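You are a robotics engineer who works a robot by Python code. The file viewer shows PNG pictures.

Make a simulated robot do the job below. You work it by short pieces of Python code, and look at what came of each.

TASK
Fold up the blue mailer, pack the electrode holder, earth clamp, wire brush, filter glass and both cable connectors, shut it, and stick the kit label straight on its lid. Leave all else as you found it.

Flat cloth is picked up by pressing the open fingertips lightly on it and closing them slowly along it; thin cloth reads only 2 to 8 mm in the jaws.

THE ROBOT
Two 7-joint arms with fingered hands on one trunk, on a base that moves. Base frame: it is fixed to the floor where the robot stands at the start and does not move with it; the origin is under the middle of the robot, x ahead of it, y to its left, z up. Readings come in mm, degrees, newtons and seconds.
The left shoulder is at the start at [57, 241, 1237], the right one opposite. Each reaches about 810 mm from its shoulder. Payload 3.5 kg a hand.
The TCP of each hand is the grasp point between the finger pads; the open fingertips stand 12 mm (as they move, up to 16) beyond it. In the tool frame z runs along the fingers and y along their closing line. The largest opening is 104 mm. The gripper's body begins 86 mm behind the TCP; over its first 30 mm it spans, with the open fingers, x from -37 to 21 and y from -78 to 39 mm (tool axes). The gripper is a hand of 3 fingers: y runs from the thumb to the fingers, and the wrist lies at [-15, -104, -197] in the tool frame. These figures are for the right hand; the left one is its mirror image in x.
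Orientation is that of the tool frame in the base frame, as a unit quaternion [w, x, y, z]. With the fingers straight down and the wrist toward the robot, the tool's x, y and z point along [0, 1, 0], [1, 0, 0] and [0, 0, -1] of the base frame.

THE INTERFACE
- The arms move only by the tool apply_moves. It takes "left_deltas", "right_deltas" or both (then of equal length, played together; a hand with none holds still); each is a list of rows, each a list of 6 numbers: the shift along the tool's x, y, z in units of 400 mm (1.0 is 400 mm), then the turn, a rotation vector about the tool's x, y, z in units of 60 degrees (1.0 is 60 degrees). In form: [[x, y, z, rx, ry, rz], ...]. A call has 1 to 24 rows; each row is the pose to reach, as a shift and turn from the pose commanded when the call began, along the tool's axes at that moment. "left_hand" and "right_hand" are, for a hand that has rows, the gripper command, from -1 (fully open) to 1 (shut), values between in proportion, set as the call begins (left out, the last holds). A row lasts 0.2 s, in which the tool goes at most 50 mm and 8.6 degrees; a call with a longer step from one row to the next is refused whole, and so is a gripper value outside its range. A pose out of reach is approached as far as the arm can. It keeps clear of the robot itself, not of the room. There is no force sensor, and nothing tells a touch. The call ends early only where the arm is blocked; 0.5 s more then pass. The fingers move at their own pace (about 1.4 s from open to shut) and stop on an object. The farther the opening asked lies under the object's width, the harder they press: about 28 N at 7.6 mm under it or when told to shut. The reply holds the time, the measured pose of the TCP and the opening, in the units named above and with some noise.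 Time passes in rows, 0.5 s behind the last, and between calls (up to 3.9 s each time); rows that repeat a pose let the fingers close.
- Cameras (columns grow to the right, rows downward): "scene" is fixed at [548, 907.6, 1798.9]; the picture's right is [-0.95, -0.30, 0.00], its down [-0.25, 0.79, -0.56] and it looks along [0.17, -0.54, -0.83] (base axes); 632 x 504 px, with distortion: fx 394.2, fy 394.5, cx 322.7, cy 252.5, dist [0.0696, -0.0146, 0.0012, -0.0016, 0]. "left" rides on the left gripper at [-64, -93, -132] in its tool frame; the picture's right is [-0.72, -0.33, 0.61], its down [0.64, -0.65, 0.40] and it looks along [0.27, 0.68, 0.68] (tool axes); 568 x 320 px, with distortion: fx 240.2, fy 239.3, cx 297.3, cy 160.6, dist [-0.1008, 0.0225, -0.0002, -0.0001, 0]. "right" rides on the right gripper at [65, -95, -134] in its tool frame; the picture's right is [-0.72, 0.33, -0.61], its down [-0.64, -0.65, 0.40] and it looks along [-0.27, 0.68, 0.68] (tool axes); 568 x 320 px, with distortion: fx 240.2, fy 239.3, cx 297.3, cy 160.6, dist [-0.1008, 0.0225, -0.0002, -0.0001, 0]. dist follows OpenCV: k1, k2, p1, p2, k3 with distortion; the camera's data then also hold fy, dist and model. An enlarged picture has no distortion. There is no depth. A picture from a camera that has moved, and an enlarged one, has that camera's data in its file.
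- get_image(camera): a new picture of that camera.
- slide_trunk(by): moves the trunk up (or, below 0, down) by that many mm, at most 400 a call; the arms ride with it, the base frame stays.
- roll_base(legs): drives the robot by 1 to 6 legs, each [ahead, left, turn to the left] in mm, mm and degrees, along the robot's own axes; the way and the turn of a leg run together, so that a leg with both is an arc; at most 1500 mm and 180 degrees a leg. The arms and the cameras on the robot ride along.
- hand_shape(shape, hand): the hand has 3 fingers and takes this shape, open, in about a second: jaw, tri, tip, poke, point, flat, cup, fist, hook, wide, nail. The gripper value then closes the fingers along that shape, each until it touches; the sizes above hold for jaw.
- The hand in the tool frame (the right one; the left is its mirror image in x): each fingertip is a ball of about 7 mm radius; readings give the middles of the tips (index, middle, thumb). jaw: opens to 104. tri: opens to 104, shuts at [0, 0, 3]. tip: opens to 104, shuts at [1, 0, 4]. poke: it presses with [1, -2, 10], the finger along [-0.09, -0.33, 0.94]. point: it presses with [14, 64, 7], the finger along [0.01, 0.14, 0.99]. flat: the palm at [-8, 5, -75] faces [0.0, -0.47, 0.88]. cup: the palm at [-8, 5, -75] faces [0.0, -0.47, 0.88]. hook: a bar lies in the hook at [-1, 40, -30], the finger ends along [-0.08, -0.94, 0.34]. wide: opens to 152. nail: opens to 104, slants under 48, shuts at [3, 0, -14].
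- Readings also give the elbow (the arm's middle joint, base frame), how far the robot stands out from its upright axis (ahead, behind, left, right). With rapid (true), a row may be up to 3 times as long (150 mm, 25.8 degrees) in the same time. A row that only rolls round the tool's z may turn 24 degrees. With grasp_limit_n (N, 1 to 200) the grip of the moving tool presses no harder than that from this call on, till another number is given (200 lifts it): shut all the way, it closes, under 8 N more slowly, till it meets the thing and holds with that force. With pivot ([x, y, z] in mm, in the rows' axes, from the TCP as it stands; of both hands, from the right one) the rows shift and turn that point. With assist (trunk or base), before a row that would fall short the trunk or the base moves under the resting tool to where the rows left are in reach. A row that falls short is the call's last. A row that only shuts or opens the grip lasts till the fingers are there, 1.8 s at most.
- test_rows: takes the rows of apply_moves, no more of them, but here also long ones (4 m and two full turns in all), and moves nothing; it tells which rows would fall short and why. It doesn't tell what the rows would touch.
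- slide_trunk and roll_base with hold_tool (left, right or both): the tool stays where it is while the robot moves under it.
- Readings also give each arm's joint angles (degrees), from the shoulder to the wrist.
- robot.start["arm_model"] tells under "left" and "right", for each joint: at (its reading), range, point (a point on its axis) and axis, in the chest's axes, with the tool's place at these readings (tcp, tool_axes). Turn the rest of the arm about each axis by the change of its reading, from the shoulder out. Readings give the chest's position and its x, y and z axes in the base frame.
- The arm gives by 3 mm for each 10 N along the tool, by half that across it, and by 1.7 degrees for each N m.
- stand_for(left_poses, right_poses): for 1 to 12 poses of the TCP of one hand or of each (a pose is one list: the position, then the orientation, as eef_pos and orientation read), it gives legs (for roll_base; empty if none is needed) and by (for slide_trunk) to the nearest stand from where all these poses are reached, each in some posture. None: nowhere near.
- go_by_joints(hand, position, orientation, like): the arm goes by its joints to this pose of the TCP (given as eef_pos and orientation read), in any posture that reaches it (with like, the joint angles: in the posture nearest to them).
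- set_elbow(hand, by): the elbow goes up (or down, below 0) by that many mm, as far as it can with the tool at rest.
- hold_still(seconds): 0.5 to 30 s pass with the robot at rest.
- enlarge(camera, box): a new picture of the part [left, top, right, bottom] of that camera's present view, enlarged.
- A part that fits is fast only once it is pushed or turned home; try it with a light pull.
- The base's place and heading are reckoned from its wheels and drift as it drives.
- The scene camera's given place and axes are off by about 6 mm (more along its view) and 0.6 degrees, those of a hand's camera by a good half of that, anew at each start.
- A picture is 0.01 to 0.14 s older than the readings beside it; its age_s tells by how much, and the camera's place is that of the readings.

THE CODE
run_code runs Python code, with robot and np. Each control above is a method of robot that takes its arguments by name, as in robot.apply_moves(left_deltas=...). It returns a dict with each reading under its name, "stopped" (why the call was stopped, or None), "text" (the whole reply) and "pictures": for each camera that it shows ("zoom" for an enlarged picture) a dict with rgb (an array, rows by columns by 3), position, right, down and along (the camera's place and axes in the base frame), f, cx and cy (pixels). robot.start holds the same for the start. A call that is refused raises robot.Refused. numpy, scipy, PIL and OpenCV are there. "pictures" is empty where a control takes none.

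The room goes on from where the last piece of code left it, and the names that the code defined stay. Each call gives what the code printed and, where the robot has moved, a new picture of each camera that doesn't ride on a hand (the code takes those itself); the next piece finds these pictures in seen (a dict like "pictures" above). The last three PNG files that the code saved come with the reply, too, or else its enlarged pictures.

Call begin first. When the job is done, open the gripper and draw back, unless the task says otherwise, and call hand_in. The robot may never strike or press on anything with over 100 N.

Request:
begin()

```text
The code runs in /workdir/runs/start0.
time: 0.0
left_eef_pos: [402.2, 71.5, 965.3]
left_orientation: [0.0, 0.707, 0.707, 0.0]
left_gripper_width: 103.6
left_shape: jaw
left_fingertips: [[-5.6, 58.1, 3.4], [10.9, 59.6, 4.0], [0.6, -59.3, 1.8]]
left_joint angles: [21.3, -2.8, -34.5, 130.4, -15.5, -113.1, 25.7]
left_elbow: [159.6, 210.0, 954.0]
right_eef_pos: [407.3, -270.8, 1003.1]
right_orientation: [0.001, 0.707, 0.707, 0.0]
right_gripper_width: 103.8
right_shape: jaw
right_fingertips: [[6.8, 58.0, 2.8], [-11.0, 59.6, 4.2], [0.0, -58.8, 2.1]]
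right_joint angles: [20.6, 29.5, -1.9, 140.0, 28.4, -111.2, 25.1]
right_elbow: [148.9, -387.1, 990.4]
trunk travel left (down, up): [-333.0, 421.0]
robot x, y, heading: [-0.7, 1.2, 0.1]
stands out: [484.0, 240.0, 301.0, 458.0]
chest position: [37.1, 0.7, 1238.5]
chest axes: [[0.9947, 0.0, -0.1026], [0.0, 1.0, 0.0], [0.1026, 0.0, 0.9947]]
at 0 s; pictures: scene
```

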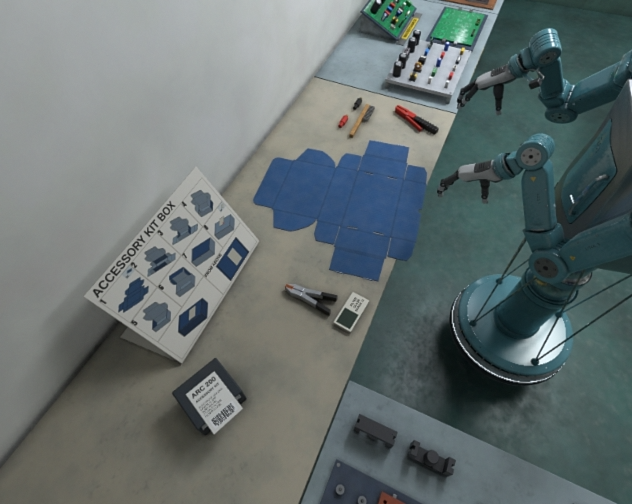

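```python
import time
from PIL import Image
print(robot.start.keys())
print(robot.start['arm_model'])
p=robot.start['pictures']['scene']
print({k:v for k,v in p.items() if k!='rgb'})
def sv(pic,name,scale=1):
    im=Image.fromarray(pic['rgb'])
    if scale!=1: im=im.resize((int(im.width*scale),int(im.height*scale)),Image.LANCZOS)
    im.save(name+'.png')
r=robot.enlarge(camera='scene',box=[80,160,270,370]); sv(r['pictures']['zoom'],'a'); print({k:v for k,v in r['pictures']['zoom'].items() if k!='rgb'}, r['pictures']['zoom']['rgb'].shape)
r=robot.enlarge(camera='scene',box=[245,125,445,290]); sv(r['pictures']['zoom'],'b')
r=robot.enlarge(camera='scene',box=[320,80,450,150]); sv(r['pictures']['zoom'],'c')
print(r['text'])
```

```text
dict_keys(['stopped', 'text', 'time', 'left_eef_pos', 'left_orientation', 'left_gripper_width', 'left_shape', 'left_fingertips', 'left_joint angles', 'left_elbow', 'right_eef_pos', 'right_orientation', 'right_gripper_width', 'right_shape', 'right_fingertips', 'right_joint angles', 'right_elbow', 'trunk travel left (down, up)', 'robot x, y, heading', 'stands out', 'chest position', 'chest axes', 'pictures', 'arm_model'])
{'left': {'at': [21.28, -2.8, -34.51, 130.45, -15.48, -113.07, 25.68], 'range': [[-66.0, 170.0], [-23.0, 147.0], [-147.0, 147.0], [2.0, 144.0], [-164.0, 164.0], [-115.0, 115.0], [-172.0, 172.0]], 'point': [[20.0, 173.5, 0.0], [20.0, 240.5, 0.0], [52.8, 236.1, -84.2], [151.1, 209.5, -271.4], [203.6, 162.4, -209.8], [268.2, 86.9, -48.7], [305.6, 86.9, -89.1]], 'axis': [[0.0, -1.0, 0.0], [0.9318, 0.0, 0.363], [-0.3625, 0.0488, 0.9307], [-0.5425, -0.8231, -0.1681], [-0.3415, 0.3989, -0.851], [-0.3179, -0.9011, -0.2948], [-0.6799, 0.0, 0.7333]], 'slides': [False, False, False, False, False, False, False], 'tcp': [392.2, 71.8, -234.3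], 'tool_axes': [[0.0001, 1.0, 0.0002], [0.9948, -0.0001, 0.1017], [0.1017, 0.0001, -0.9948]]}, 'right': {'at': [20.57, 29.53, -1.93, 139.95, 28.37, -111.23, 25.13], 'range': [[-66.0, 170.0], [-23.0, 147.0], [-147.0, 147.0], [2.0, 144.0], [-164.0, 164.0], [-115.0, 115.0], [-172.0, 172.0]], 'point': [[20.0, -173.5, 0.0], [20.0, -240.5, 0.0], [47.7, -285.1, -73.7], [139.3, -388.3, -236.0], [198.7, -361.5, -168.9], [269.1, -286.5, -10.0], [306.6, -286.5, -50.3]], 'axis': [[0.0, -1.0, 0.0], [-0.9362, 0.0, -0.3514], [0.3057, -0.4929, -0.8146], [-0.1415, -0.8696, 0.4731], [0.3718, 0.3962, 0.8395], [0.3115, -0.9052, 0.2893], [0.6806, 0.0001, -0.7327]], 'slides': [False, False, False, False, False, False, False], 'tcp': [393.2, -271.4, -195.5], 'tool_axes': [[-0.0004, 1.0, -0.0003], [0.9947, 0.0004, 0.1026], [0.1026, -0.0002, -0.9947]]}}
{'position': array([ 548. ,  907.6, 1798.9]), 'right': array([-0.9534, -0.3017,  0.    ]), 'down': array([-0.2495,  0.7884, -0.5623]), 'along': array([ 0.1697, -0.5361, -0.827 ]), 'f': 394.2, 'cx': 322.7, 'cy': 252.5, 'fy': 394.5, 'dist': array([ 0.0696, -0.0146,  0.0012, -0.0016,  0.    ]), 'model': 'radial', 'age_s': 0.076}
{'position': array([ 548. ,  907.6, 1798.9]), 'right': array([-0.9534, -0.3017,  0.    ]), 'down': array([-0.2495,  0.7884, -0.5623]), 'along': array([ 0.1697, -0.5361, -0.827 ]), 'f': 953.8, 'cx': 665.1, 'cy': 222.5, 'age_s': 0.076} (504, 632, 3)
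4.91 times; it has an f, cx and cy of its own
at 0 s; pictures: a.png, b.png, c.png
```

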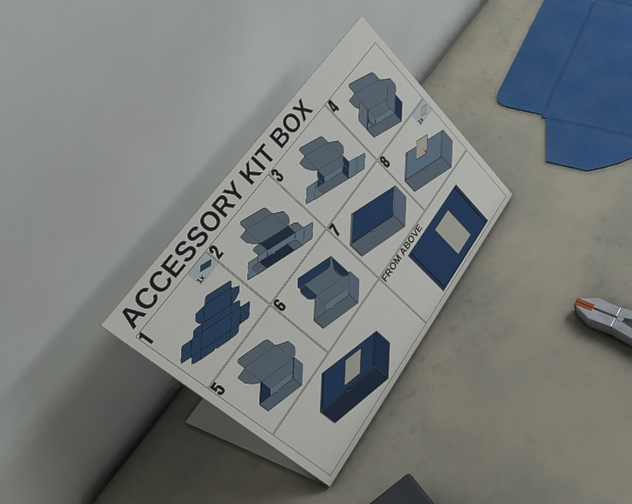

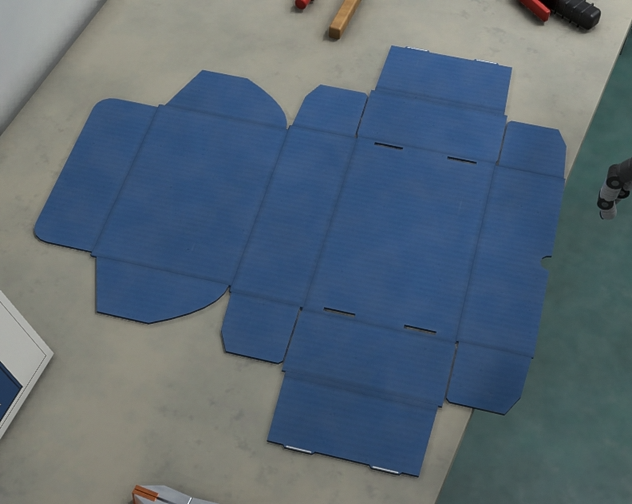

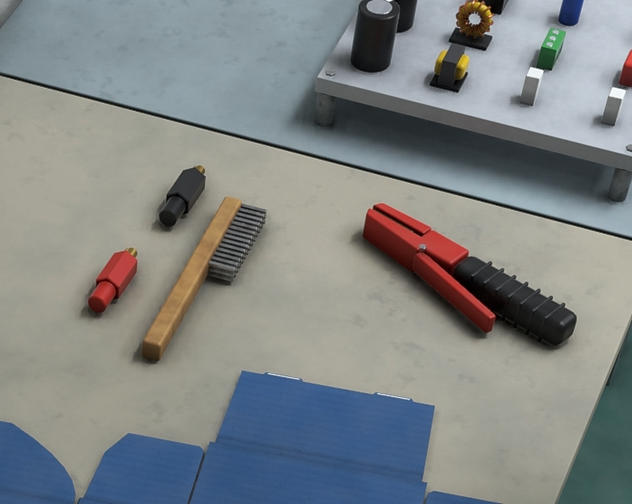

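```python
import cv2
def zoom(cam,box,name=None,scale=1):
    r=robot.enlarge(camera=cam,box=box); z=r['pictures']['zoom']
    if name: sv(z,name,scale)
    return z
def undist_pix(p,uv):
    uv=np.array(uv,float).reshape(-1,1,2)
    K=np.array([[p['f'],0,p['cx']],[0,p.get('fy',p['f']),p['cy']],[0,0,1]])
    d=np.array(p.get('dist',np.zeros(5)),float)
    n=cv2.undistortPointsIter(uv,K,d,None,None,(3,100,1e-9)).reshape(-1,2)
    return n
def rays(p,uv):
    n=undist_pix(p,uv)
    return n[:,:1]*np.array(p['right'])+n[:,1:]*np.array(p['down'])+np.array(p['along'])
def onz(p,uv,z):
    d=rays(p,uv); o=np.array(p['position'])
    return o+d*((z-o[2])/d[:,2:])
def proj(p,P):
    P=np.array(P,float).reshape(-1,3)-np.array(p['position'])
    R=np.array([p['right'],p['down'],p['along']])
    c=P@R.T
    x=c[:,0]/c[:,2]; y=c[:,1]/c[:,2]
    k1,k2,p1,p2,k3=p.get('dist',np.zeros(5))
    r2=x*x+y*y; rad=1+k1*r2+k2*r2*r2+k3*r2**3
    xd=x*rad+2*p1*x*y+p2*(r2+2*x*x); yd=y*rad+p1*(r2+2*y*y)+2*p2*x*y
    return np.stack([xd*p['f']+p['cx'],yd*p.get('fy',p['f'])+p['cy']],1)
def rot(z,ang,name,scale=1.6):
    im=Image.fromarray(z['rgb']).resize((int(632*scale),int(504*scale)),Image.LANCZOS).rotate(ang,Image.BICUBIC,expand=True); im.save(name+'.png')
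rot(zoom('scene',[105,245,205,345]),-35,'a')
rot(zoom('scene',[135,205,235,305]),-35,'b')
rot(zoom('scene',[165,180,265,280]),-35,'c')
```

```text
at 0 s; pictures: a.png, b.png, c.png
```

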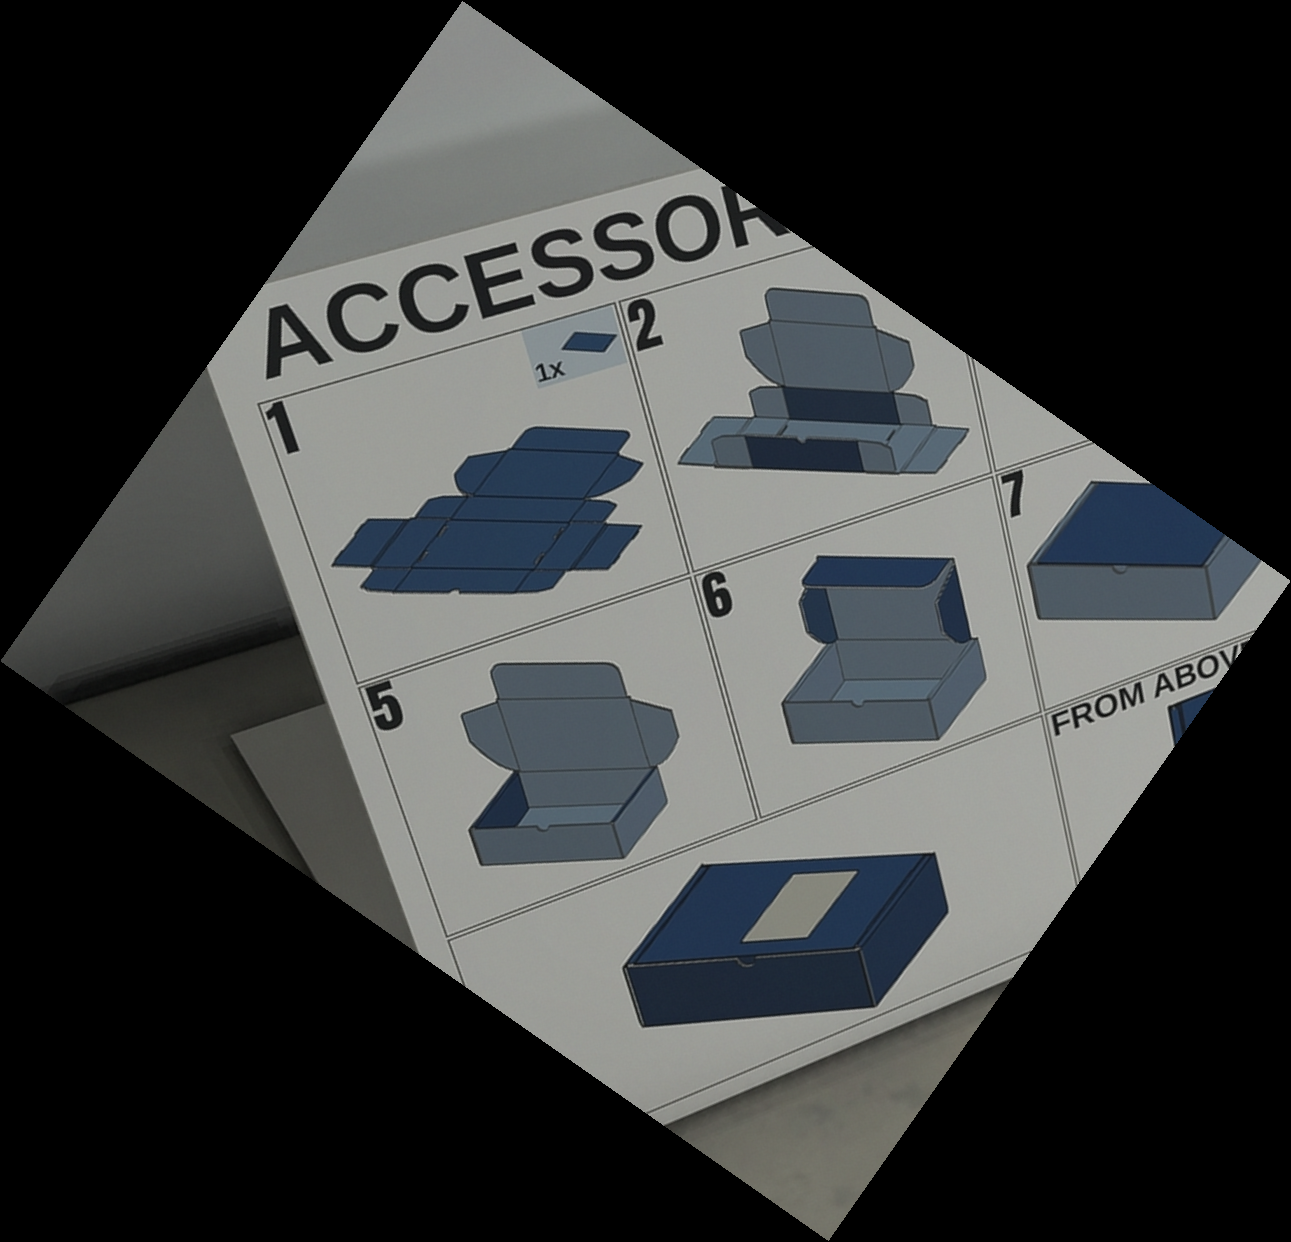

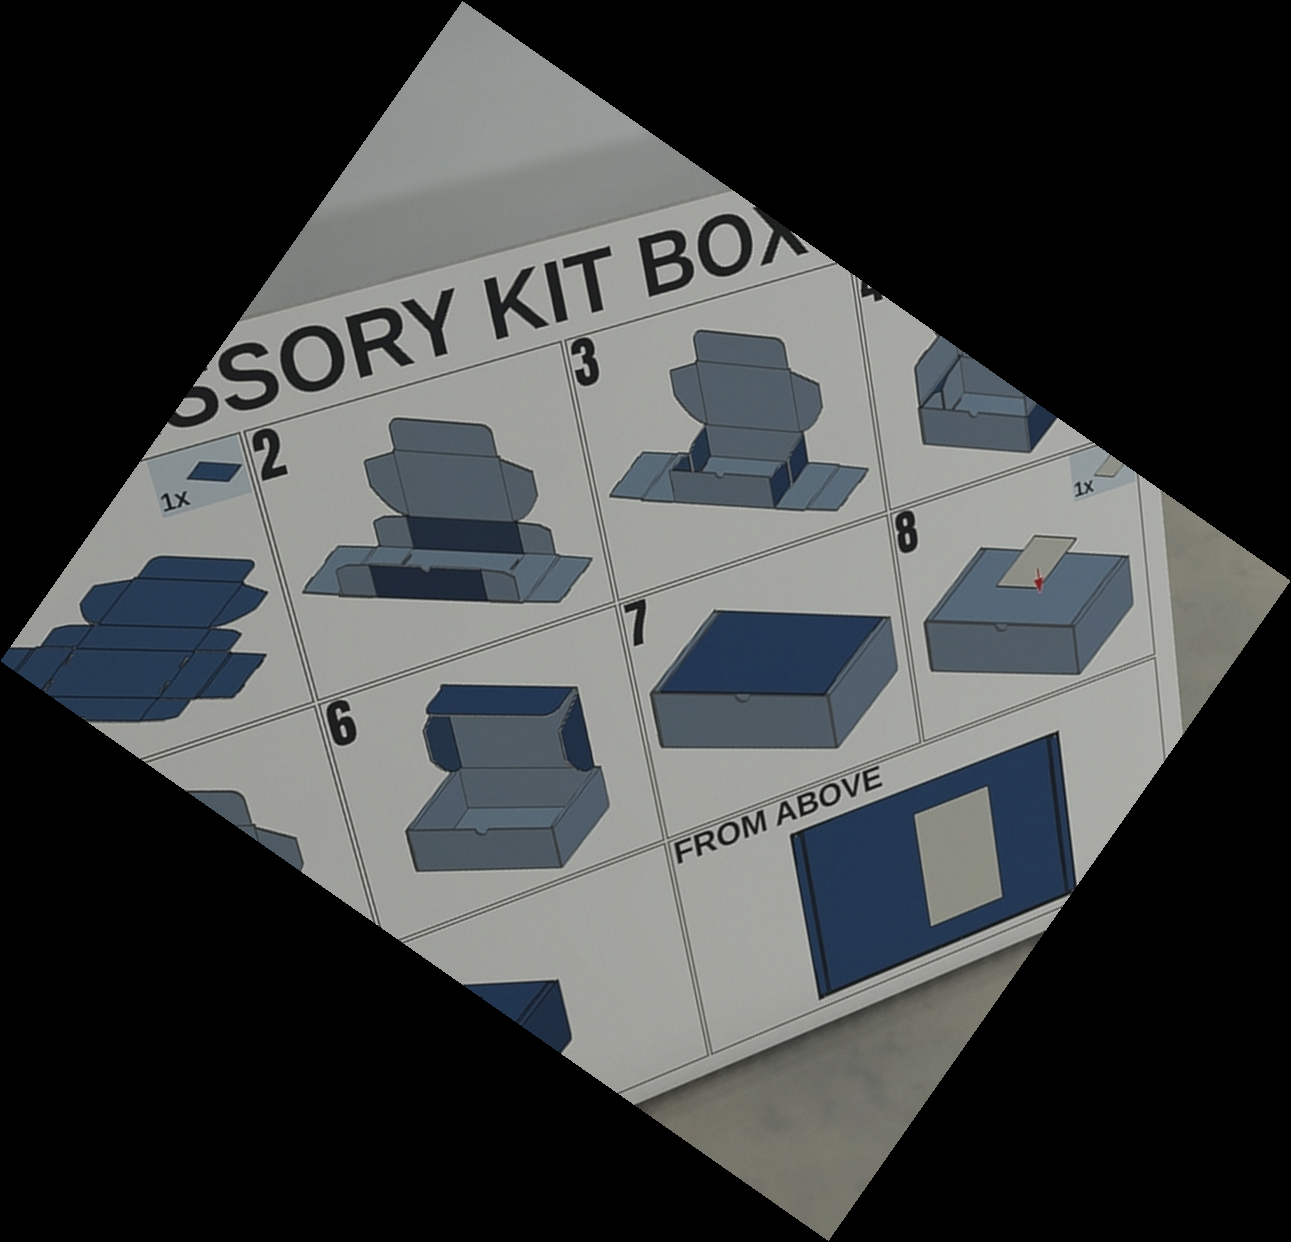

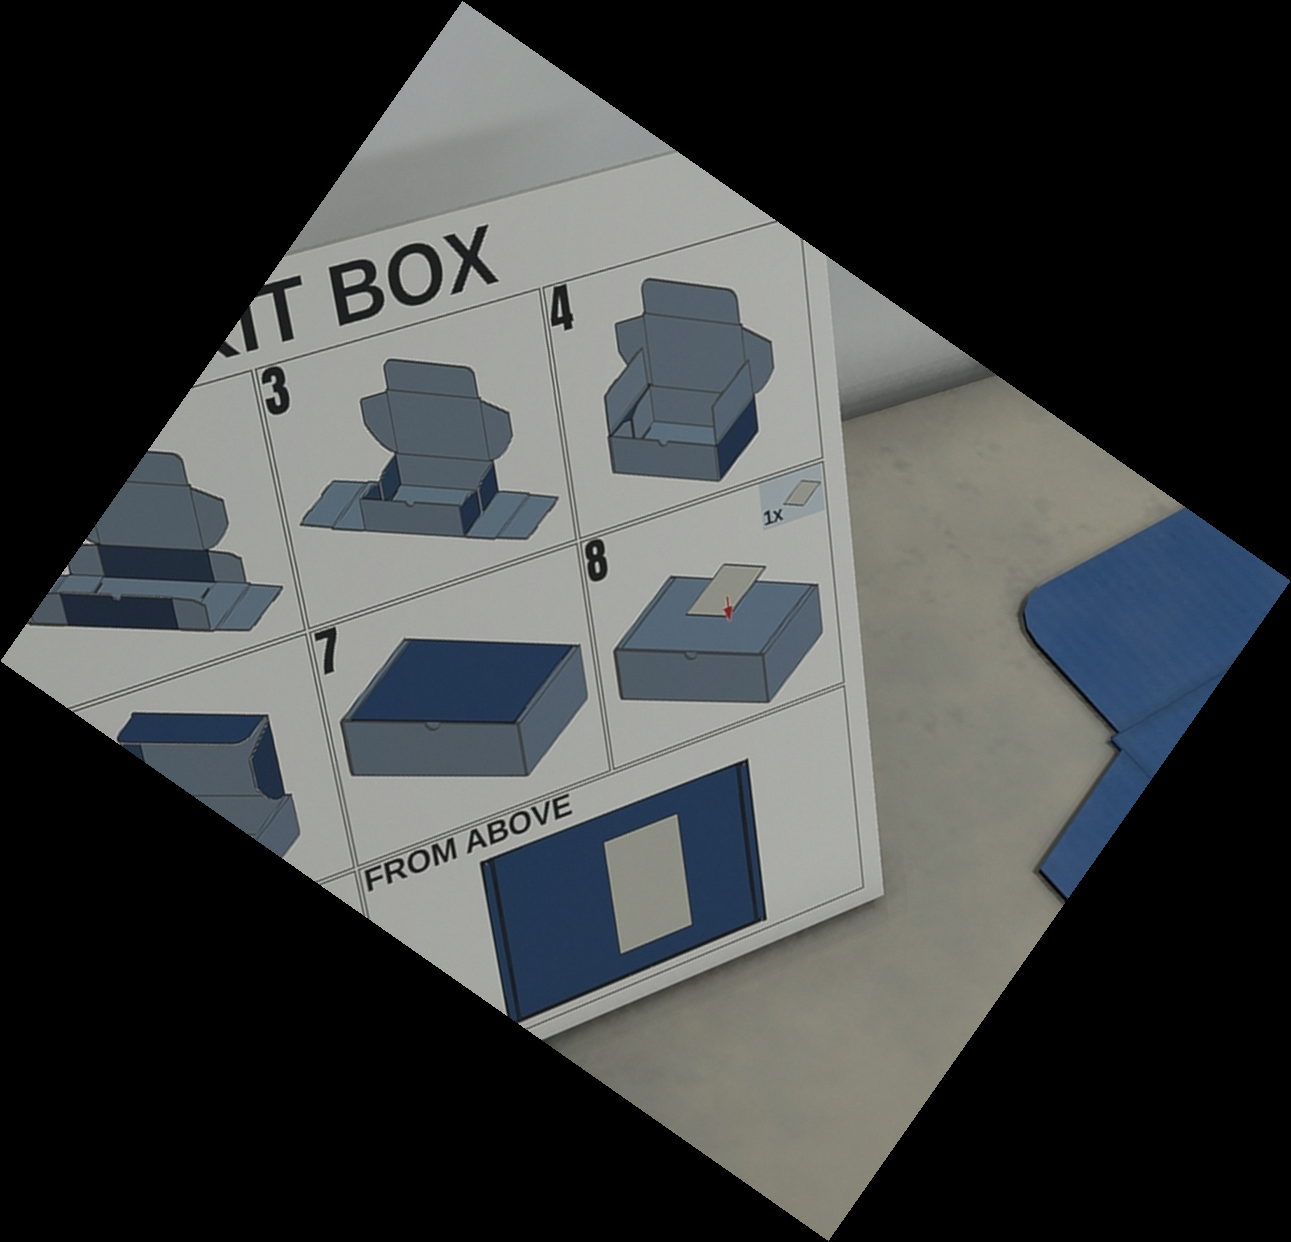

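```python
zoom('scene',[160,350,270,440],'a',1.5)
zoom('scene',[275,265,385,345],'b',1.5)
l=robot.get_image(camera='left')['pictures']['left']; r_=robot.get_image(camera='right')['pictures']['right']
Image.fromarray(np.vstack([l['rgb'],r_['rgb']])).resize((1136,1280),Image.LANCZOS).save('c.png')
print({k:v for k,v in l.items() if k!='rgb'})
```

```text
{'position': array([ 311. ,    7.7, 1098.5]), 'right': array([-0.3266, -0.7193, -0.613 ]), 'down': array([-0.6536,  0.6404, -0.4033]), 'along': array([ 0.6827,  0.2691, -0.6793]), 'f': 240.2, 'cx': 297.3, 'cy': 160.6, 'fy': 239.3, 'dist': array([-1.008e-01,  2.250e-02, -2.000e-04, -1.000e-04,  0.000e+00]), 'model': 'radial', 'age_s': 0.078}
at 0 s; pictures: a.png, b.png, c.png
```

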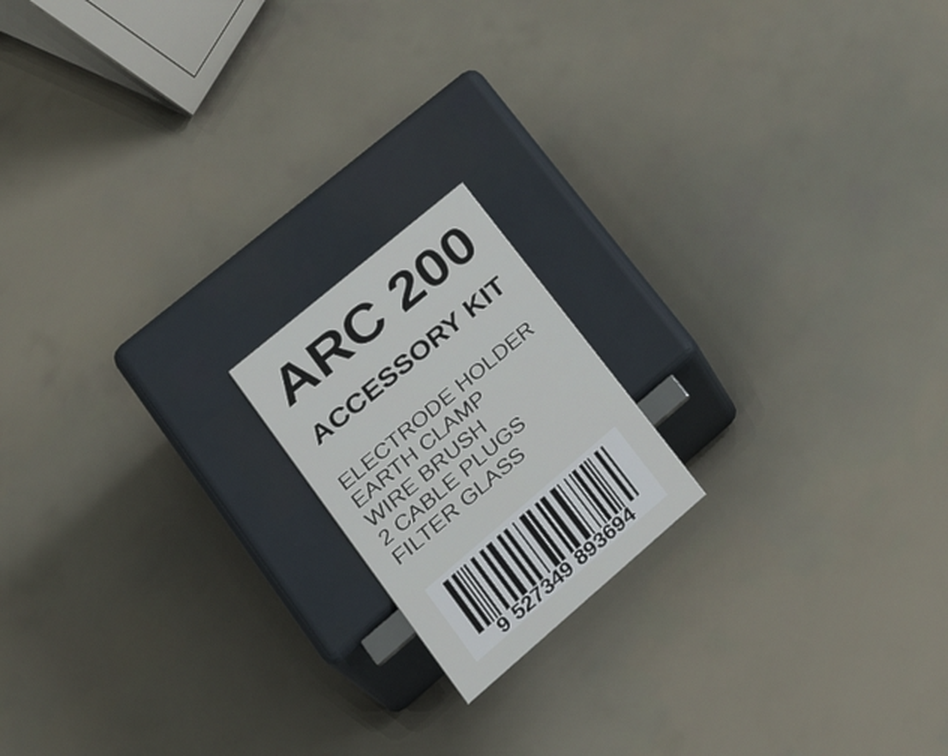

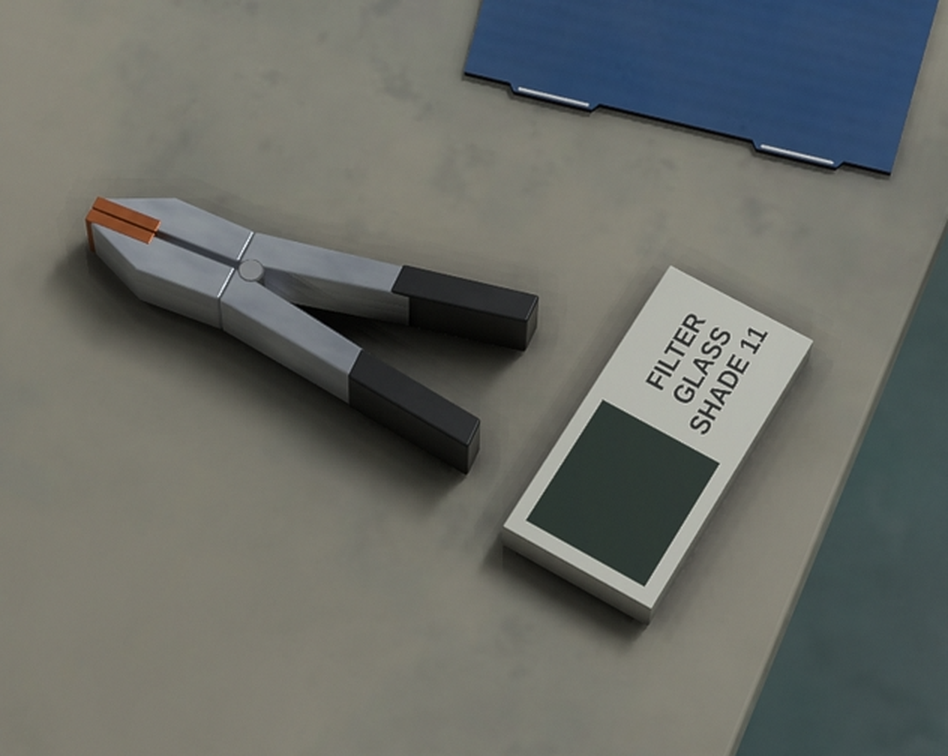

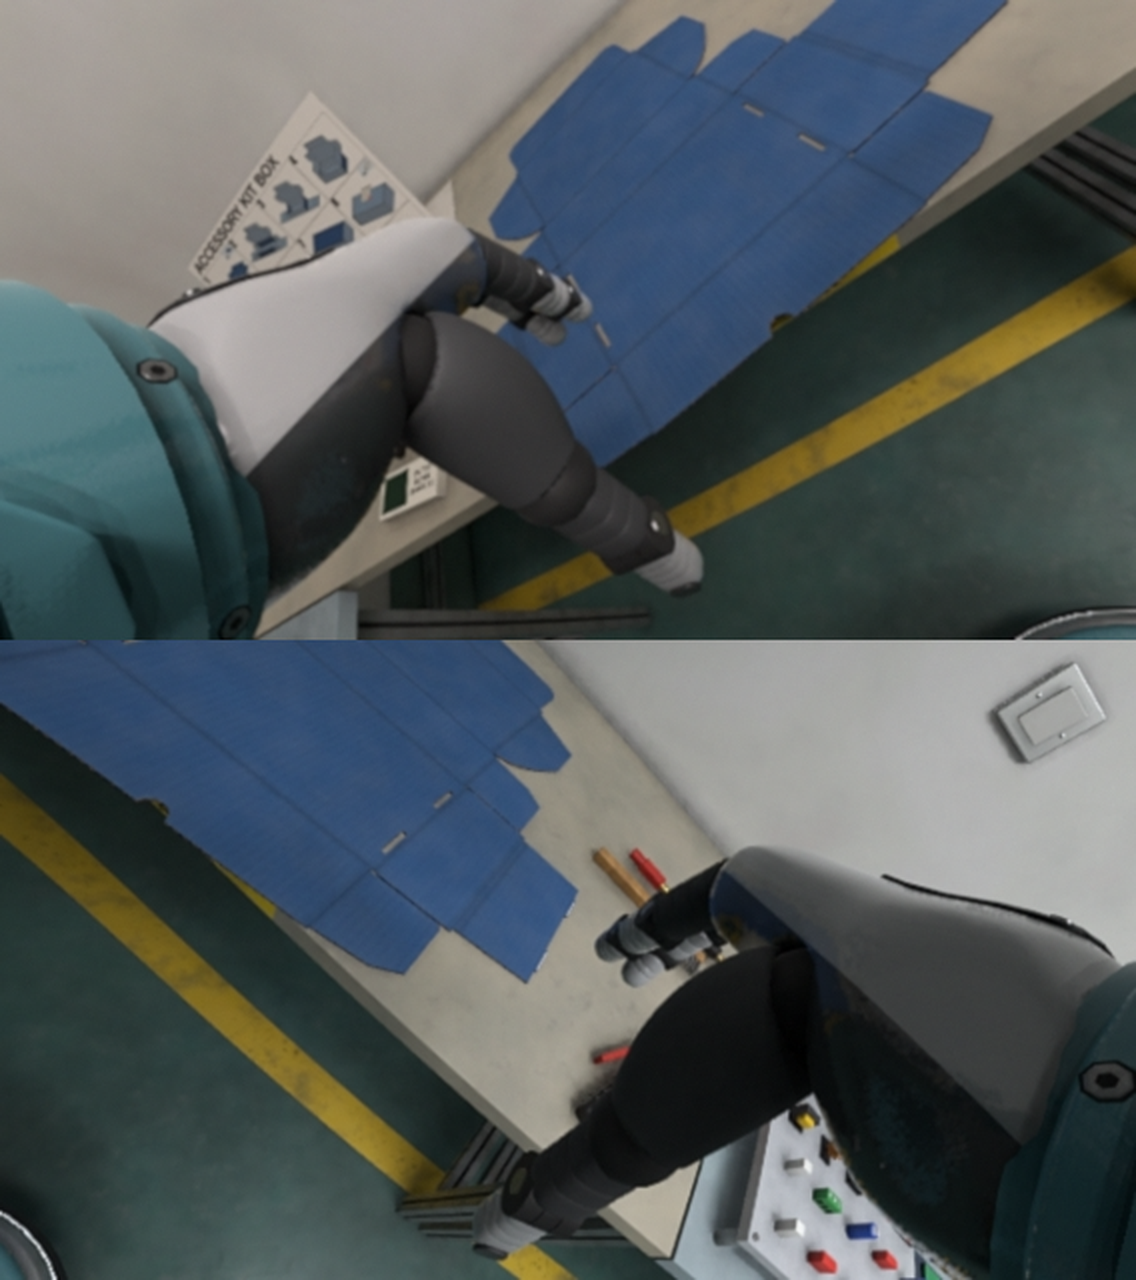

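```python
zb=zoom('scene',[245,125,445,290])
def tri(obs):
    A=np.zeros((3,3)); b=np.zeros(3); ds=[]
    for p,uv in obs:
        d=rays(p,uv)[0]; d/=np.linalg.norm(d); o=np.array(p['position'])
        M=np.eye(3)-np.outer(d,d); A+=M; b+=M@o; ds.append((M,o))
    X=np.linalg.solve(A,b)
    return X,[round(float(np.linalg.norm(M@(X-o))),1) for M,o in ds]
def L(u,v): return ((u+.5)/2-.5,(v+.5)/2-.5)
def Rr(u,v): return ((u+.5)/2-.5,(v-640+.5)/2-.5)
print(tri([(zb,(461.5,159)),(l,L(812,143)),(r_,Rr(394,843))]))
print(tri([(zb,(388.5,145.5)),(l,L(754,111)),(r_,Rr(443,800))]))
print(tri([(zb,(420,329)),(l,L(602,335))]))
print(tri([(l,L(812,143)),(r_,Rr(394,843))]))
print(tri([(l,L(754,111)),(r_,Rr(443,800))]))
def ortho(p,z,x0,x1,y0,y1,s=1.0):
    # image up=+x, left=+y
    H=int((x1-x0)*s); W=int((y1-y0)*s)
    X=x1-(np.arange(H)+.5)/s; Y=y1-(np.arange(W)+.5)/s
    XX,YY=np.meshgrid(X,Y,indexing='ij')
    P=np.stack([XX.ravel(),YY.ravel(),np.full(XX.size,z)],1)
    uv=proj(p,P).astype(np.float32).reshape(H,W,2)
    return cv2.remap(p['rgb'],uv[...,0],uv[...,1],cv2.INTER_CUBIC)
def grid(im,x0,x1,y0,y1,s,step=50):
    im=im.copy()
    for x in np.arange(np.ceil(x0/step)*step,x1+1,step):
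        v=int((x1-x)*s); cv2.line(im,(0,v),(12,v),(255,255,0),1); cv2.putText(im,str(int(x)),(14,v+4),0,0.4,(255,255,0),1)
        for y in np.arange(np.ceil(y0/step)*step,y1+1,step):
            u=int((y1-y)*s); cv2.drawMarker(im,(u,v),(255,255,0),cv2.MARKER_CROSS,5,1)
    for y in np.arange(np.ceil(y0/step)*step,y1+1,step):
        u=int((y1-y)*s); cv2.putText(im,str(int(y)),(u-12,12),0,0.4,(255,255,0),1)
    return im
```

```text
(array([ 613.36121652, -119.58947149,  788.18349702]), [7.5, 6.3, 4.0])
(array([ 699.10747107, -116.51124613,  786.91750206]), [7.6, 6.1, 2.9])
(array([605.11853612, 129.02948784, 789.60741956]), [2.3, 2.3])
(array([ 621.32599883, -117.70639656,  775.163091  ]), [1.5, 1.5])
(array([ 707.96186497, -114.4758149 ,  775.39817058]), [0.4, 0.4])
at 0 s; pictures: 012_zoom.png
```

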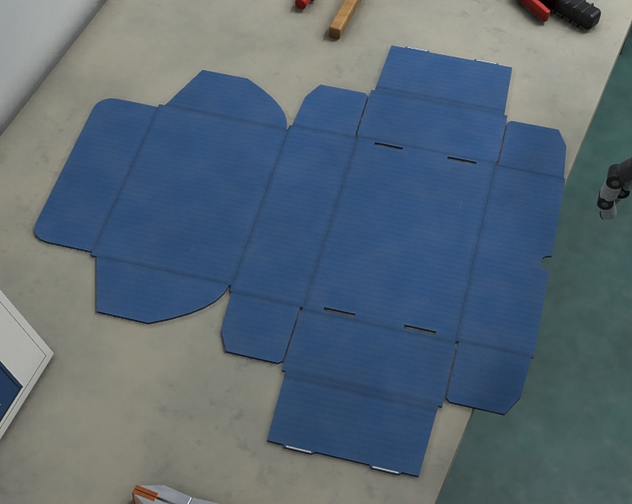

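```python
from scipy.spatial.transform import Rotation as Ro, Slerp
sc=robot.start['pictures']['scene']
a=(450,1150,-350,350,1.4)
Image.fromarray(grid(ortho(zb,785,*a),*a)).save('a.png')
a=(400,1200,-800,1000,0.7)
Image.fromarray(grid(ortho(sc,785,*a),*a,step=100)).save('b.png')
import inspect
print([m for m in dir(robot) if not m.startswith('_')])
```

```text
['Refused', 'start']
at 0 s; pictures: a.png, b.png
```

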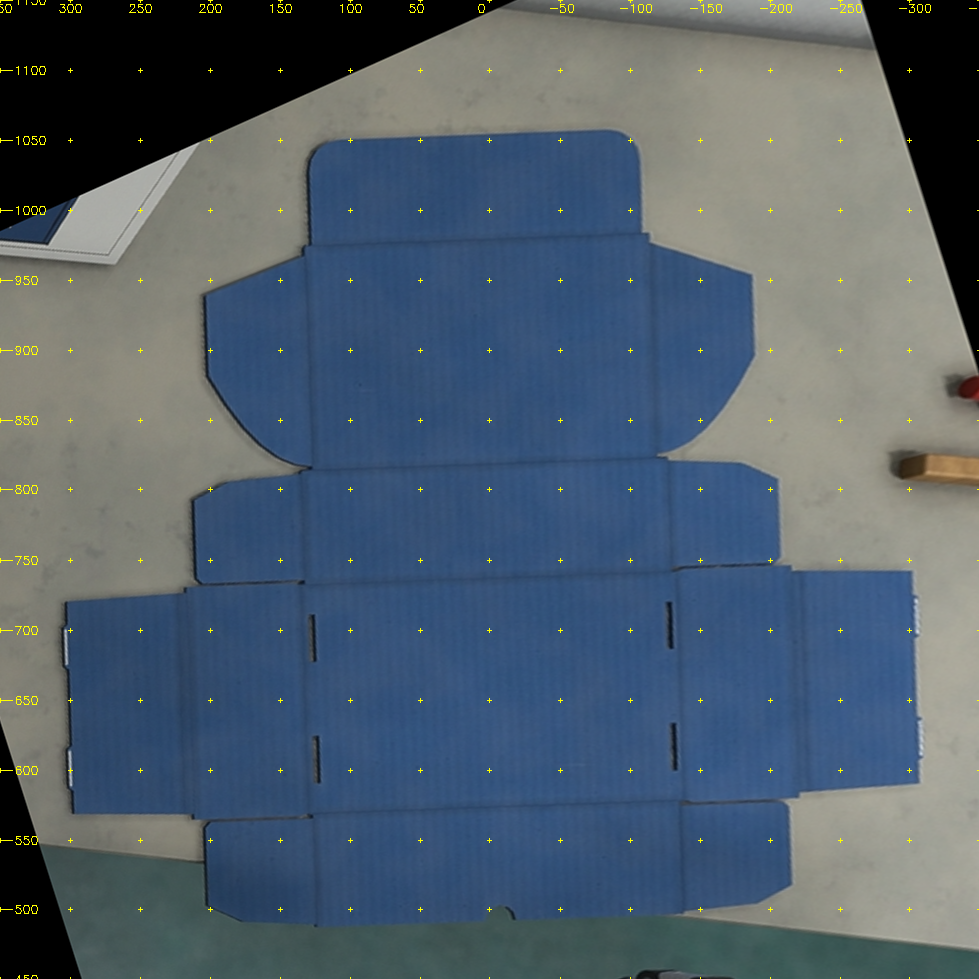

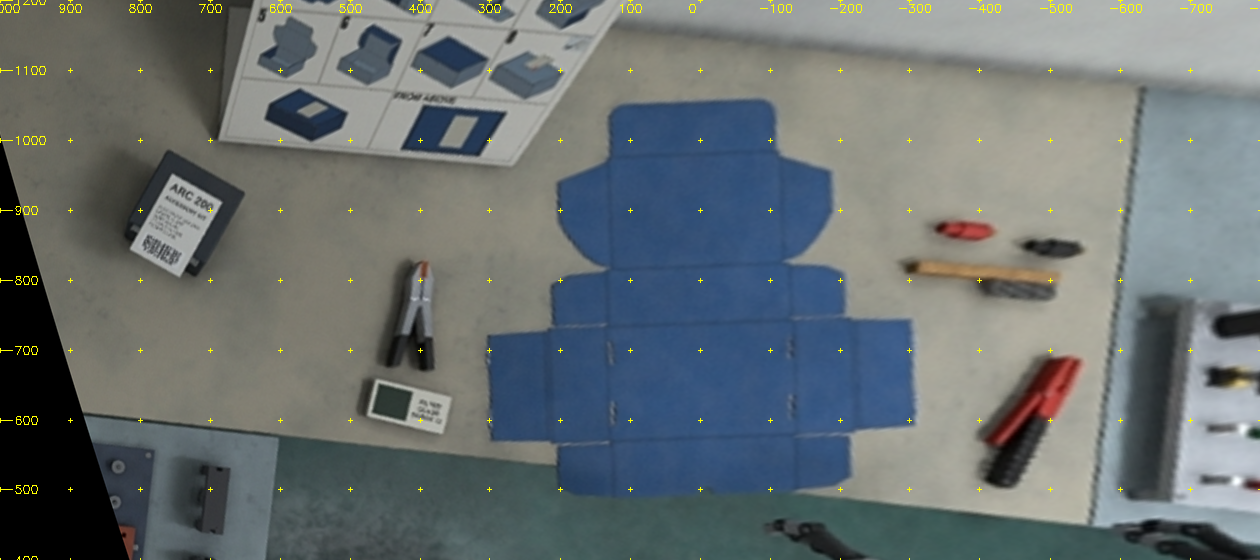

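```python
lib=r'''
import numpy as np, cv2
from PIL import Image
from scipy.spatial.transform import Rotation as Ro, Slerp
np.set_printoptions(precision=1,suppress=True,linewidth=160)
A=lambda *a: np.array(a,float)
def q2R(q): return Ro.from_quat([q[1],q[2],q[3],q[0]])
def R2q(R):
    q=R.as_quat(); return [float(q[3]),float(q[0]),float(q[1]),float(q[2])]
RD=Ro.from_matrix(np.array([[0,1,0],[1,0,0],[0,0,-1]],float).T)
def Rz(a): return Ro.from_euler('z',a,degrees=True)
def Ry(a): return Ro.from_euler('y',a,degrees=True)
def Rx(a): return Ro.from_euler('x',a,degrees=True)
def nrm(v):
    v=np.array(v,float); return v/np.linalg.norm(v)
def Rzy(z,y):
    z=nrm(z); y=np.array(y,float); y=nrm(y-z*(y@z)); return Ro.from_matrix(np.array([np.cross(y,z),y,z]).T)
def meas(h,r=None):
    r=r or ST['last']; return np.array(r[h+'_eef_pos'],float),q2R(r[h+'_orientation'])
def sync(*hs):
    for h in hs or ('left','right'): cur[h]=meas(h)
def took(r):
    ST['last']=r
    if r.get('stopped'): print('STOPPED:',r['stopped'])
    return r
def dev(h):
    p,R=meas(h); return p-cur[h][0], np.degrees((R*cur[h][1].inv()).as_rotvec())
def rep(*hs):
    r=ST['last']
    for h in hs or ('left','right'):
        d,a=dev(h); print(h[0].upper(),'pos',meas(h)[0],'dev',d,'ang',a,'w',r[h+'_gripper_width'],'j',np.round(r[h+'_joint angles']).astype(int))
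def interp(p0,R0,p1,R1,n):
    rv=(R0.inv()*R1).as_rotvec()
    return [(p0+(p1-p0)*(i/n),R0*Ro.from_rotvec(rv*i/n)) for i in range(1,n+1)]
def dense(way,step,astep):
    # way: {hand:[(p,R),...]} equal length lists
    out={h:[] for h in way}; prev={h:cur[h] for h in way}
    N=max(len(w) for w in way.values())
    for k in range(N):
        n=1; tg={}
        for h,w in way.items():
            p,R=w[min(k,len(w)-1)]
            p=prev[h][0] if p is None else np.array(p,float); R=prev[h][1] if R is None else R
            tg[h]=(p,R)
            n=max(n,int(np.ceil(np.linalg.norm(p-prev[h][0])/step-1e-6)),int(np.ceil(np.degrees((prev[h][1].inv()*R).magnitude())/astep-1e-6)))
        for h in way:
            out[h]+=interp(*prev[h],*tg[h],n); prev[h]=tg[h]
    return out
def rows_of(h,poses):
    p0,R0=cur[h]
    return [[float(x) for x in np.r_[R0.inv().apply(p-p0)/400,np.degrees((R0.inv()*R).as_rotvec())/60]] for p,R in poses]
def gv(w): return float(np.clip(1-2*w/104,-1,1))
def mv(L=None,R=None,step=30,astep=7,lw=None,rw=None,free='',quiet=False,**kw):
    way={}
    if L is not None: way['left']=L if isinstance(L,list) else [L]
    if R is not None: way['right']=R if isinstance(R,list) else [R]
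    if lw is not None and 'left' not in way: way['left']=[(None,None)]
    if rw is not None and 'right' not in way: way['right']=[(None,None)]
    D=dense(way,step,astep); n=len(next(iter(D.values()))); ok=True
    ch=max(1,int(np.ceil(n/21))); per=int(np.ceil(n/ch))
    for i in range(0,n,per):
        a={h+'_deltas':rows_of(h,D[h][i:i+per]) for h in D}
        if i==0:
            if lw is not None: a['left_hand']=gv(lw)
            if rw is not None: a['right_hand']=gv(rw)
        r=took(robot.apply_moves(**a,**kw))
        for h in D: cur[h]=D[h][i:i+per][-1]
        first=r['text'].split('time:')[0].strip()
        if first: print('TEXT:',first[:600])
        if r.get('stopped'):
            rep(*D); sync(*D); ok=False; break
    if not quiet: rep(*D)
    if 'l' in free: sync('left')
    if 'r' in free: sync('right')
    return ok
def shape(s,h):
    r=took(robot.hand_shape(shape=s,hand=h)); return r
def tips(h):
    p,R=meas(h); return p+R.apply(np.array(ST['last'][h+'_fingertips']))
'''
open('lib.py','w').write(lib)
cur={}; ST={'last':robot.start}
exec(lib); sync()
mv(L=(A(400,180,1020),RD),R=(A(400,-200,1020),RD),free='lr')
r=took(robot.roll_base(legs=[[150,0,0]])); sync(); print(r['text'])
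```

```text
L pos [402.  108.1 984. ] dev [  2.  -71.9 -36. ] ang [-0.1  0.1  0. ] w 103.6 j [  19   -7  -25  136  -18 -115   13]
R pos [ 405.  -242.3 1012. ] dev [  5.  -42.3  -8. ] ang [-0.1 -0.1  0.2] w 103.8 j [  26   33  -12  142   29 -113   35]
time: 2.6
left_eef_pos: [547.5, 105.2, 982.5]
left_orientation: [-0.001, 0.708, 0.706, -0.001]
left_gripper_width: 103.6
left_shape: jaw
left_fingertips: [[-5.6, 58.1, 3.4], [10.9, 59.6, 4.0], [0.6, -59.3, 1.8]]
left_joint angles: [19.3, -7.0, -25.3, 135.3, -17.5, -115.3, 13.5]
left_elbow: [297.5, 190.7, 951.6]
right_eef_pos: [548.4, -243.9, 1011.4]
right_orientation: [0.001, 0.709, 0.705, 0.0]
right_gripper_width: 103.8
right_shape: jaw
right_fingertips: [[6.8, 58.0, 2.8], [-11.0, 59.6, 4.2], [0.0, -58.8, 2.1]]
right_joint angles: [25.7, 33.2, -11.6, 141.8, 29.4, -112.6, 35.3]
right_elbow: [310.5, -401.5, 1007.6]
trunk travel left (down, up): [-333.0, 421.0]
robot x, y, heading: [143.6, 1.4, -0.2]
stands out: [481.0, 240.0, 299.0, 470.0]
chest position: [181.5, -0.7, 1238.8]
chest axes: [[0.9947, -0.0038, -0.103], [0.0038, 1.0, 0.0], [0.103, -0.0004, 0.9947]]
at 3 s; pictures: scene
```

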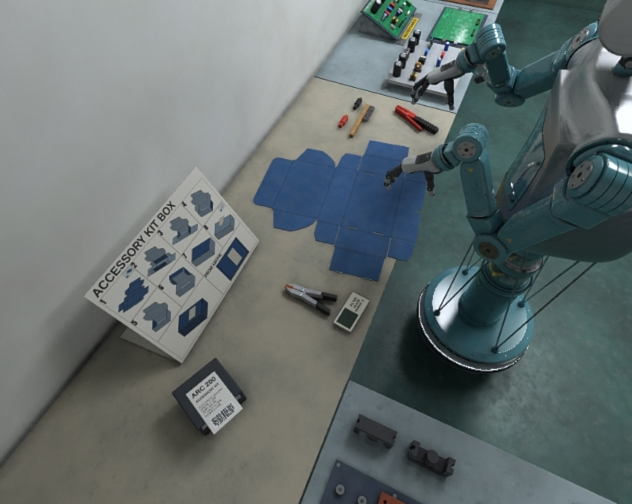

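```python
lib2=r'''
from scipy.optimize import least_squares
AM=robot.start['arm_model']
def chest(r=None):
    r=r or ST['last']; return np.array(r['chest position'],float), np.array(r['chest axes'],float).T
def _rod(a,t):
    K=np.array([[0,-a[2],a[1]],[a[2],0,-a[0]],[-a[1],a[0],0]]); return np.eye(3)+np.sin(t)*K+(1-np.cos(t))*K@K
def fk(h,q,ch=None):
    m=AM[h]; c,C=ch or chest()
    R=np.eye(3); t=np.zeros(3); pts=[]; axs=[]
    for i in range(7):
        a=nrm(m['axis'][i]); p=np.array(m['point'][i]); Ri=_rod(a,np.radians(q[i]-m['at'][i]))
        pts.append(c+C@(R@p+t)); axs.append(C@R@a)
        t=R@(p-Ri@p)+t; R=R@Ri
    return c+C@(R@np.array(m['tcp'])+t), C@R@np.array(m['tool_axes']).T, np.array(pts), np.array(axs)
def ik(h,p,R,q0=None,ch=None,margin=2,it=80):
    q=np.array(q0 if q0 is not None else ST['last'][h+'_joint angles'],float)
    rg=np.array(AM[h]['range']); lo=rg[:,0]+margin; hi=rg[:,1]-margin; q=np.clip(q,lo,hi); Rm=R.as_matrix()
    for k in range(it):
        P,M,pts,axs=fk(h,q,ch)
        e=np.r_[p-P,200*Ro.from_matrix(Rm@M.T).as_rotvec()]
        if np.linalg.norm(e)<0.3: break
        J=np.vstack([np.cross(axs,P-pts).T,200*axs.T])
        w=np.ones(7)
        for _ in range(3):
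            Jw=J*w; dq=w*(Jw.T@np.linalg.solve(Jw@Jw.T+100*np.eye(6),e))
            bad=((q>=hi-1e-6)&(dq>0))|((q<=lo+1e-6)&(dq<0))
            if not bad.any(): break
            w[bad]=0
        dq=np.degrees(dq); dq*=min(1,15/max(1e-9,np.abs(dq).max())); q=np.clip(q+dq,lo,hi)
    return q,float(np.linalg.norm(e))
def test(h,poses):
    r=robot.test_rows(**{h+'_deltas':rows_of(h,poses)}); return r['text']
'''
open('lib2.py','w').write(lib2); exec(lib2)
for h in ('left','right'):
    print(fk(h,ST['last'][h+'_joint angles'])[0],meas(h)[0]); print(fk(h,ST['last'][h+'_joint angles'])[2])
print(test('left',[(A(560,180,1050),RD)]))
print(test('left',[(A(650,180,1000),RD)]))
print(ik('left',A(560,180,1050),RD))
```

```text
[546.8 104.5 983.3] [547.5 105.2 982.5]
[[ 202.1  172.7 1236.7]
 [ 202.3  239.7 1236.7]
 [ 223.1  228.6 1149.4]
 [ 296.4  190.4  953. ]
 [ 358.4  160.3 1016.3]
 [ 442.8  119.9 1180.8]
 [ 475.8  119.8 1136.7]]
[ 547.5 -245.  1011.2] [ 548.4 -243.9 1011.4]
[[ 200.7 -174.3 1236.7]
 [ 200.5 -241.3 1236.7]
 [ 226.  -290.9 1165.5]
 [ 312.9 -402.  1005.9]
 [ 372.7 -360.6 1064.7]
 [ 443.2 -259.7 1208.5]
 [ 476.3 -259.8 1164.6]]
left hand would fall short: row 1 (row 1: the arm would meet the robot's body; short by 102.0 mm and 0.0 degrees; another posture of the arm reaches the last pose; with assist the robot looks for a place from which the rows are in reach)
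left fingertips at the last pose, as now bent (base frame): [[617.0, 174.0, 1048.0], [618.0, 191.0, 1047.0], [500.0, 180.0, 1049.0]]
every row is in reach
left fingertips at the last pose, as now bent (base frame): [[707.0, 174.0, 999.0], [708.0, 191.0, 998.0], [590.0, 180.0, 999.0]]
(array([  22.9,  -21. ,   -4.7,  141.9,  -25. , -113. ,  -15.6]), 29.300847851565212)
at 3 s; pictures: scene
```

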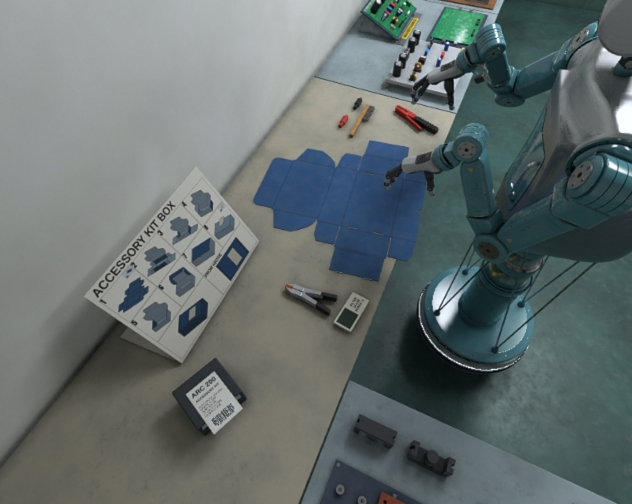

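```python
lib3=r'''
def hi(cam,n=2):
    W,H=(632,504) if cam=='scene' else (568,320)
    zs=[]
    for i in range(n):
        for j in range(n):
            b=[max(0,j*W/n-8),max(0,i*H/n-5),min(W,(j+1)*W/n+8),min(H,(i+1)*H/n+5)]
            r=robot.enlarge(camera=cam,box=[int(x) for x in b]); zs.append(r['pictures']['zoom'])
    f0,cx,cy=(394.2,322.7,252.5) if cam=='scene' else (240.2,297.3,160.6)
    f=f0*n; out=np.zeros((H*n,W*n,3),np.uint8); cx=(cx+.5)*n-.5; cy=(cy+.5)*n-.5
    for z in zs:
        s=z['f']/f; M=np.array([[s,0,z['cx']-s*cx],[0,s,z['cy']-s*cy]])
        w=cv2.warpAffine(z['rgb'],M,(W*n,H*n),flags=cv2.INTER_CUBIC|cv2.WARP_INVERSE_MAP,borderMode=cv2.BORDER_REPLICATE)
        m=cv2.warpAffine(np.ones((H,W),np.uint8),M,(W*n,H*n),flags=cv2.INTER_NEAREST|cv2.WARP_INVERSE_MAP)>0
        out[m]=w[m]
    p={k:np.mean([z[k] for z in zs],0) for k in ('position','right','down','along')}
    p.update(rgb=out,f=f,cx=cx,cy=cy,cam=cam); return p
'''
open('lib3.py','w').write(lib3); exec(lib3)
r=took(robot.slide_trunk(by=60)); sync(); rep()
CAL=[]
def cal():
    for h in ('left','right'): CAL.append(hi(h))
mv(L=(A(640,200,960),RD),R=(A(640,-200,960),RD),free='lr'); cal()
mv(L=(A(640,160,920),Ry(15)*RD),R=(A(640,-160,920),Ry(15)*RD),free='lr'); cal()
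sv(CAL[-2],'a'); sv(CAL[-1],'b')
```

```text
L pos [ 547.8  105.5 1043.3] dev [0. 0. 0.] ang [0. 0. 0.] w 103.6 j [  20   -4  -26  133  -13 -115   18]
R pos [ 548.4 -245.3 1071. ] dev [0. 0. 0.] ang [0. 0. 0.] w 103.8 j [  26   34  -13  139   30 -110   36]
L pos [640.8 197.7 960.2] dev [ 0.8 -2.3  0.2] ang [ 0.   0.2 -0.2] w 103.6 j [ 23  17 -19 111  10 -89  24]
R pos [ 637.9 -199.7  959.2] dev [-2.1  0.3 -0.8] ang [0.  0.2 0.3] w 103.8 j [ 28  28 -30 111  16 -86  35]
L pos [639.5 159.3 921.3] dev [-0.5 -0.7  1.3] ang [-0.  -0.4 -0.1] w 103.6 j [ 31  12 -25  95  13 -95  25]
R pos [ 641.4 -159.5  924.1] dev [1.4 0.5 4.1] ang [ 0.1 -0.1  0.1] w 103.8 j [ 36  18 -34  94  21 -92  33]
at 7 s; pictures: scene, a.png, b.png
```

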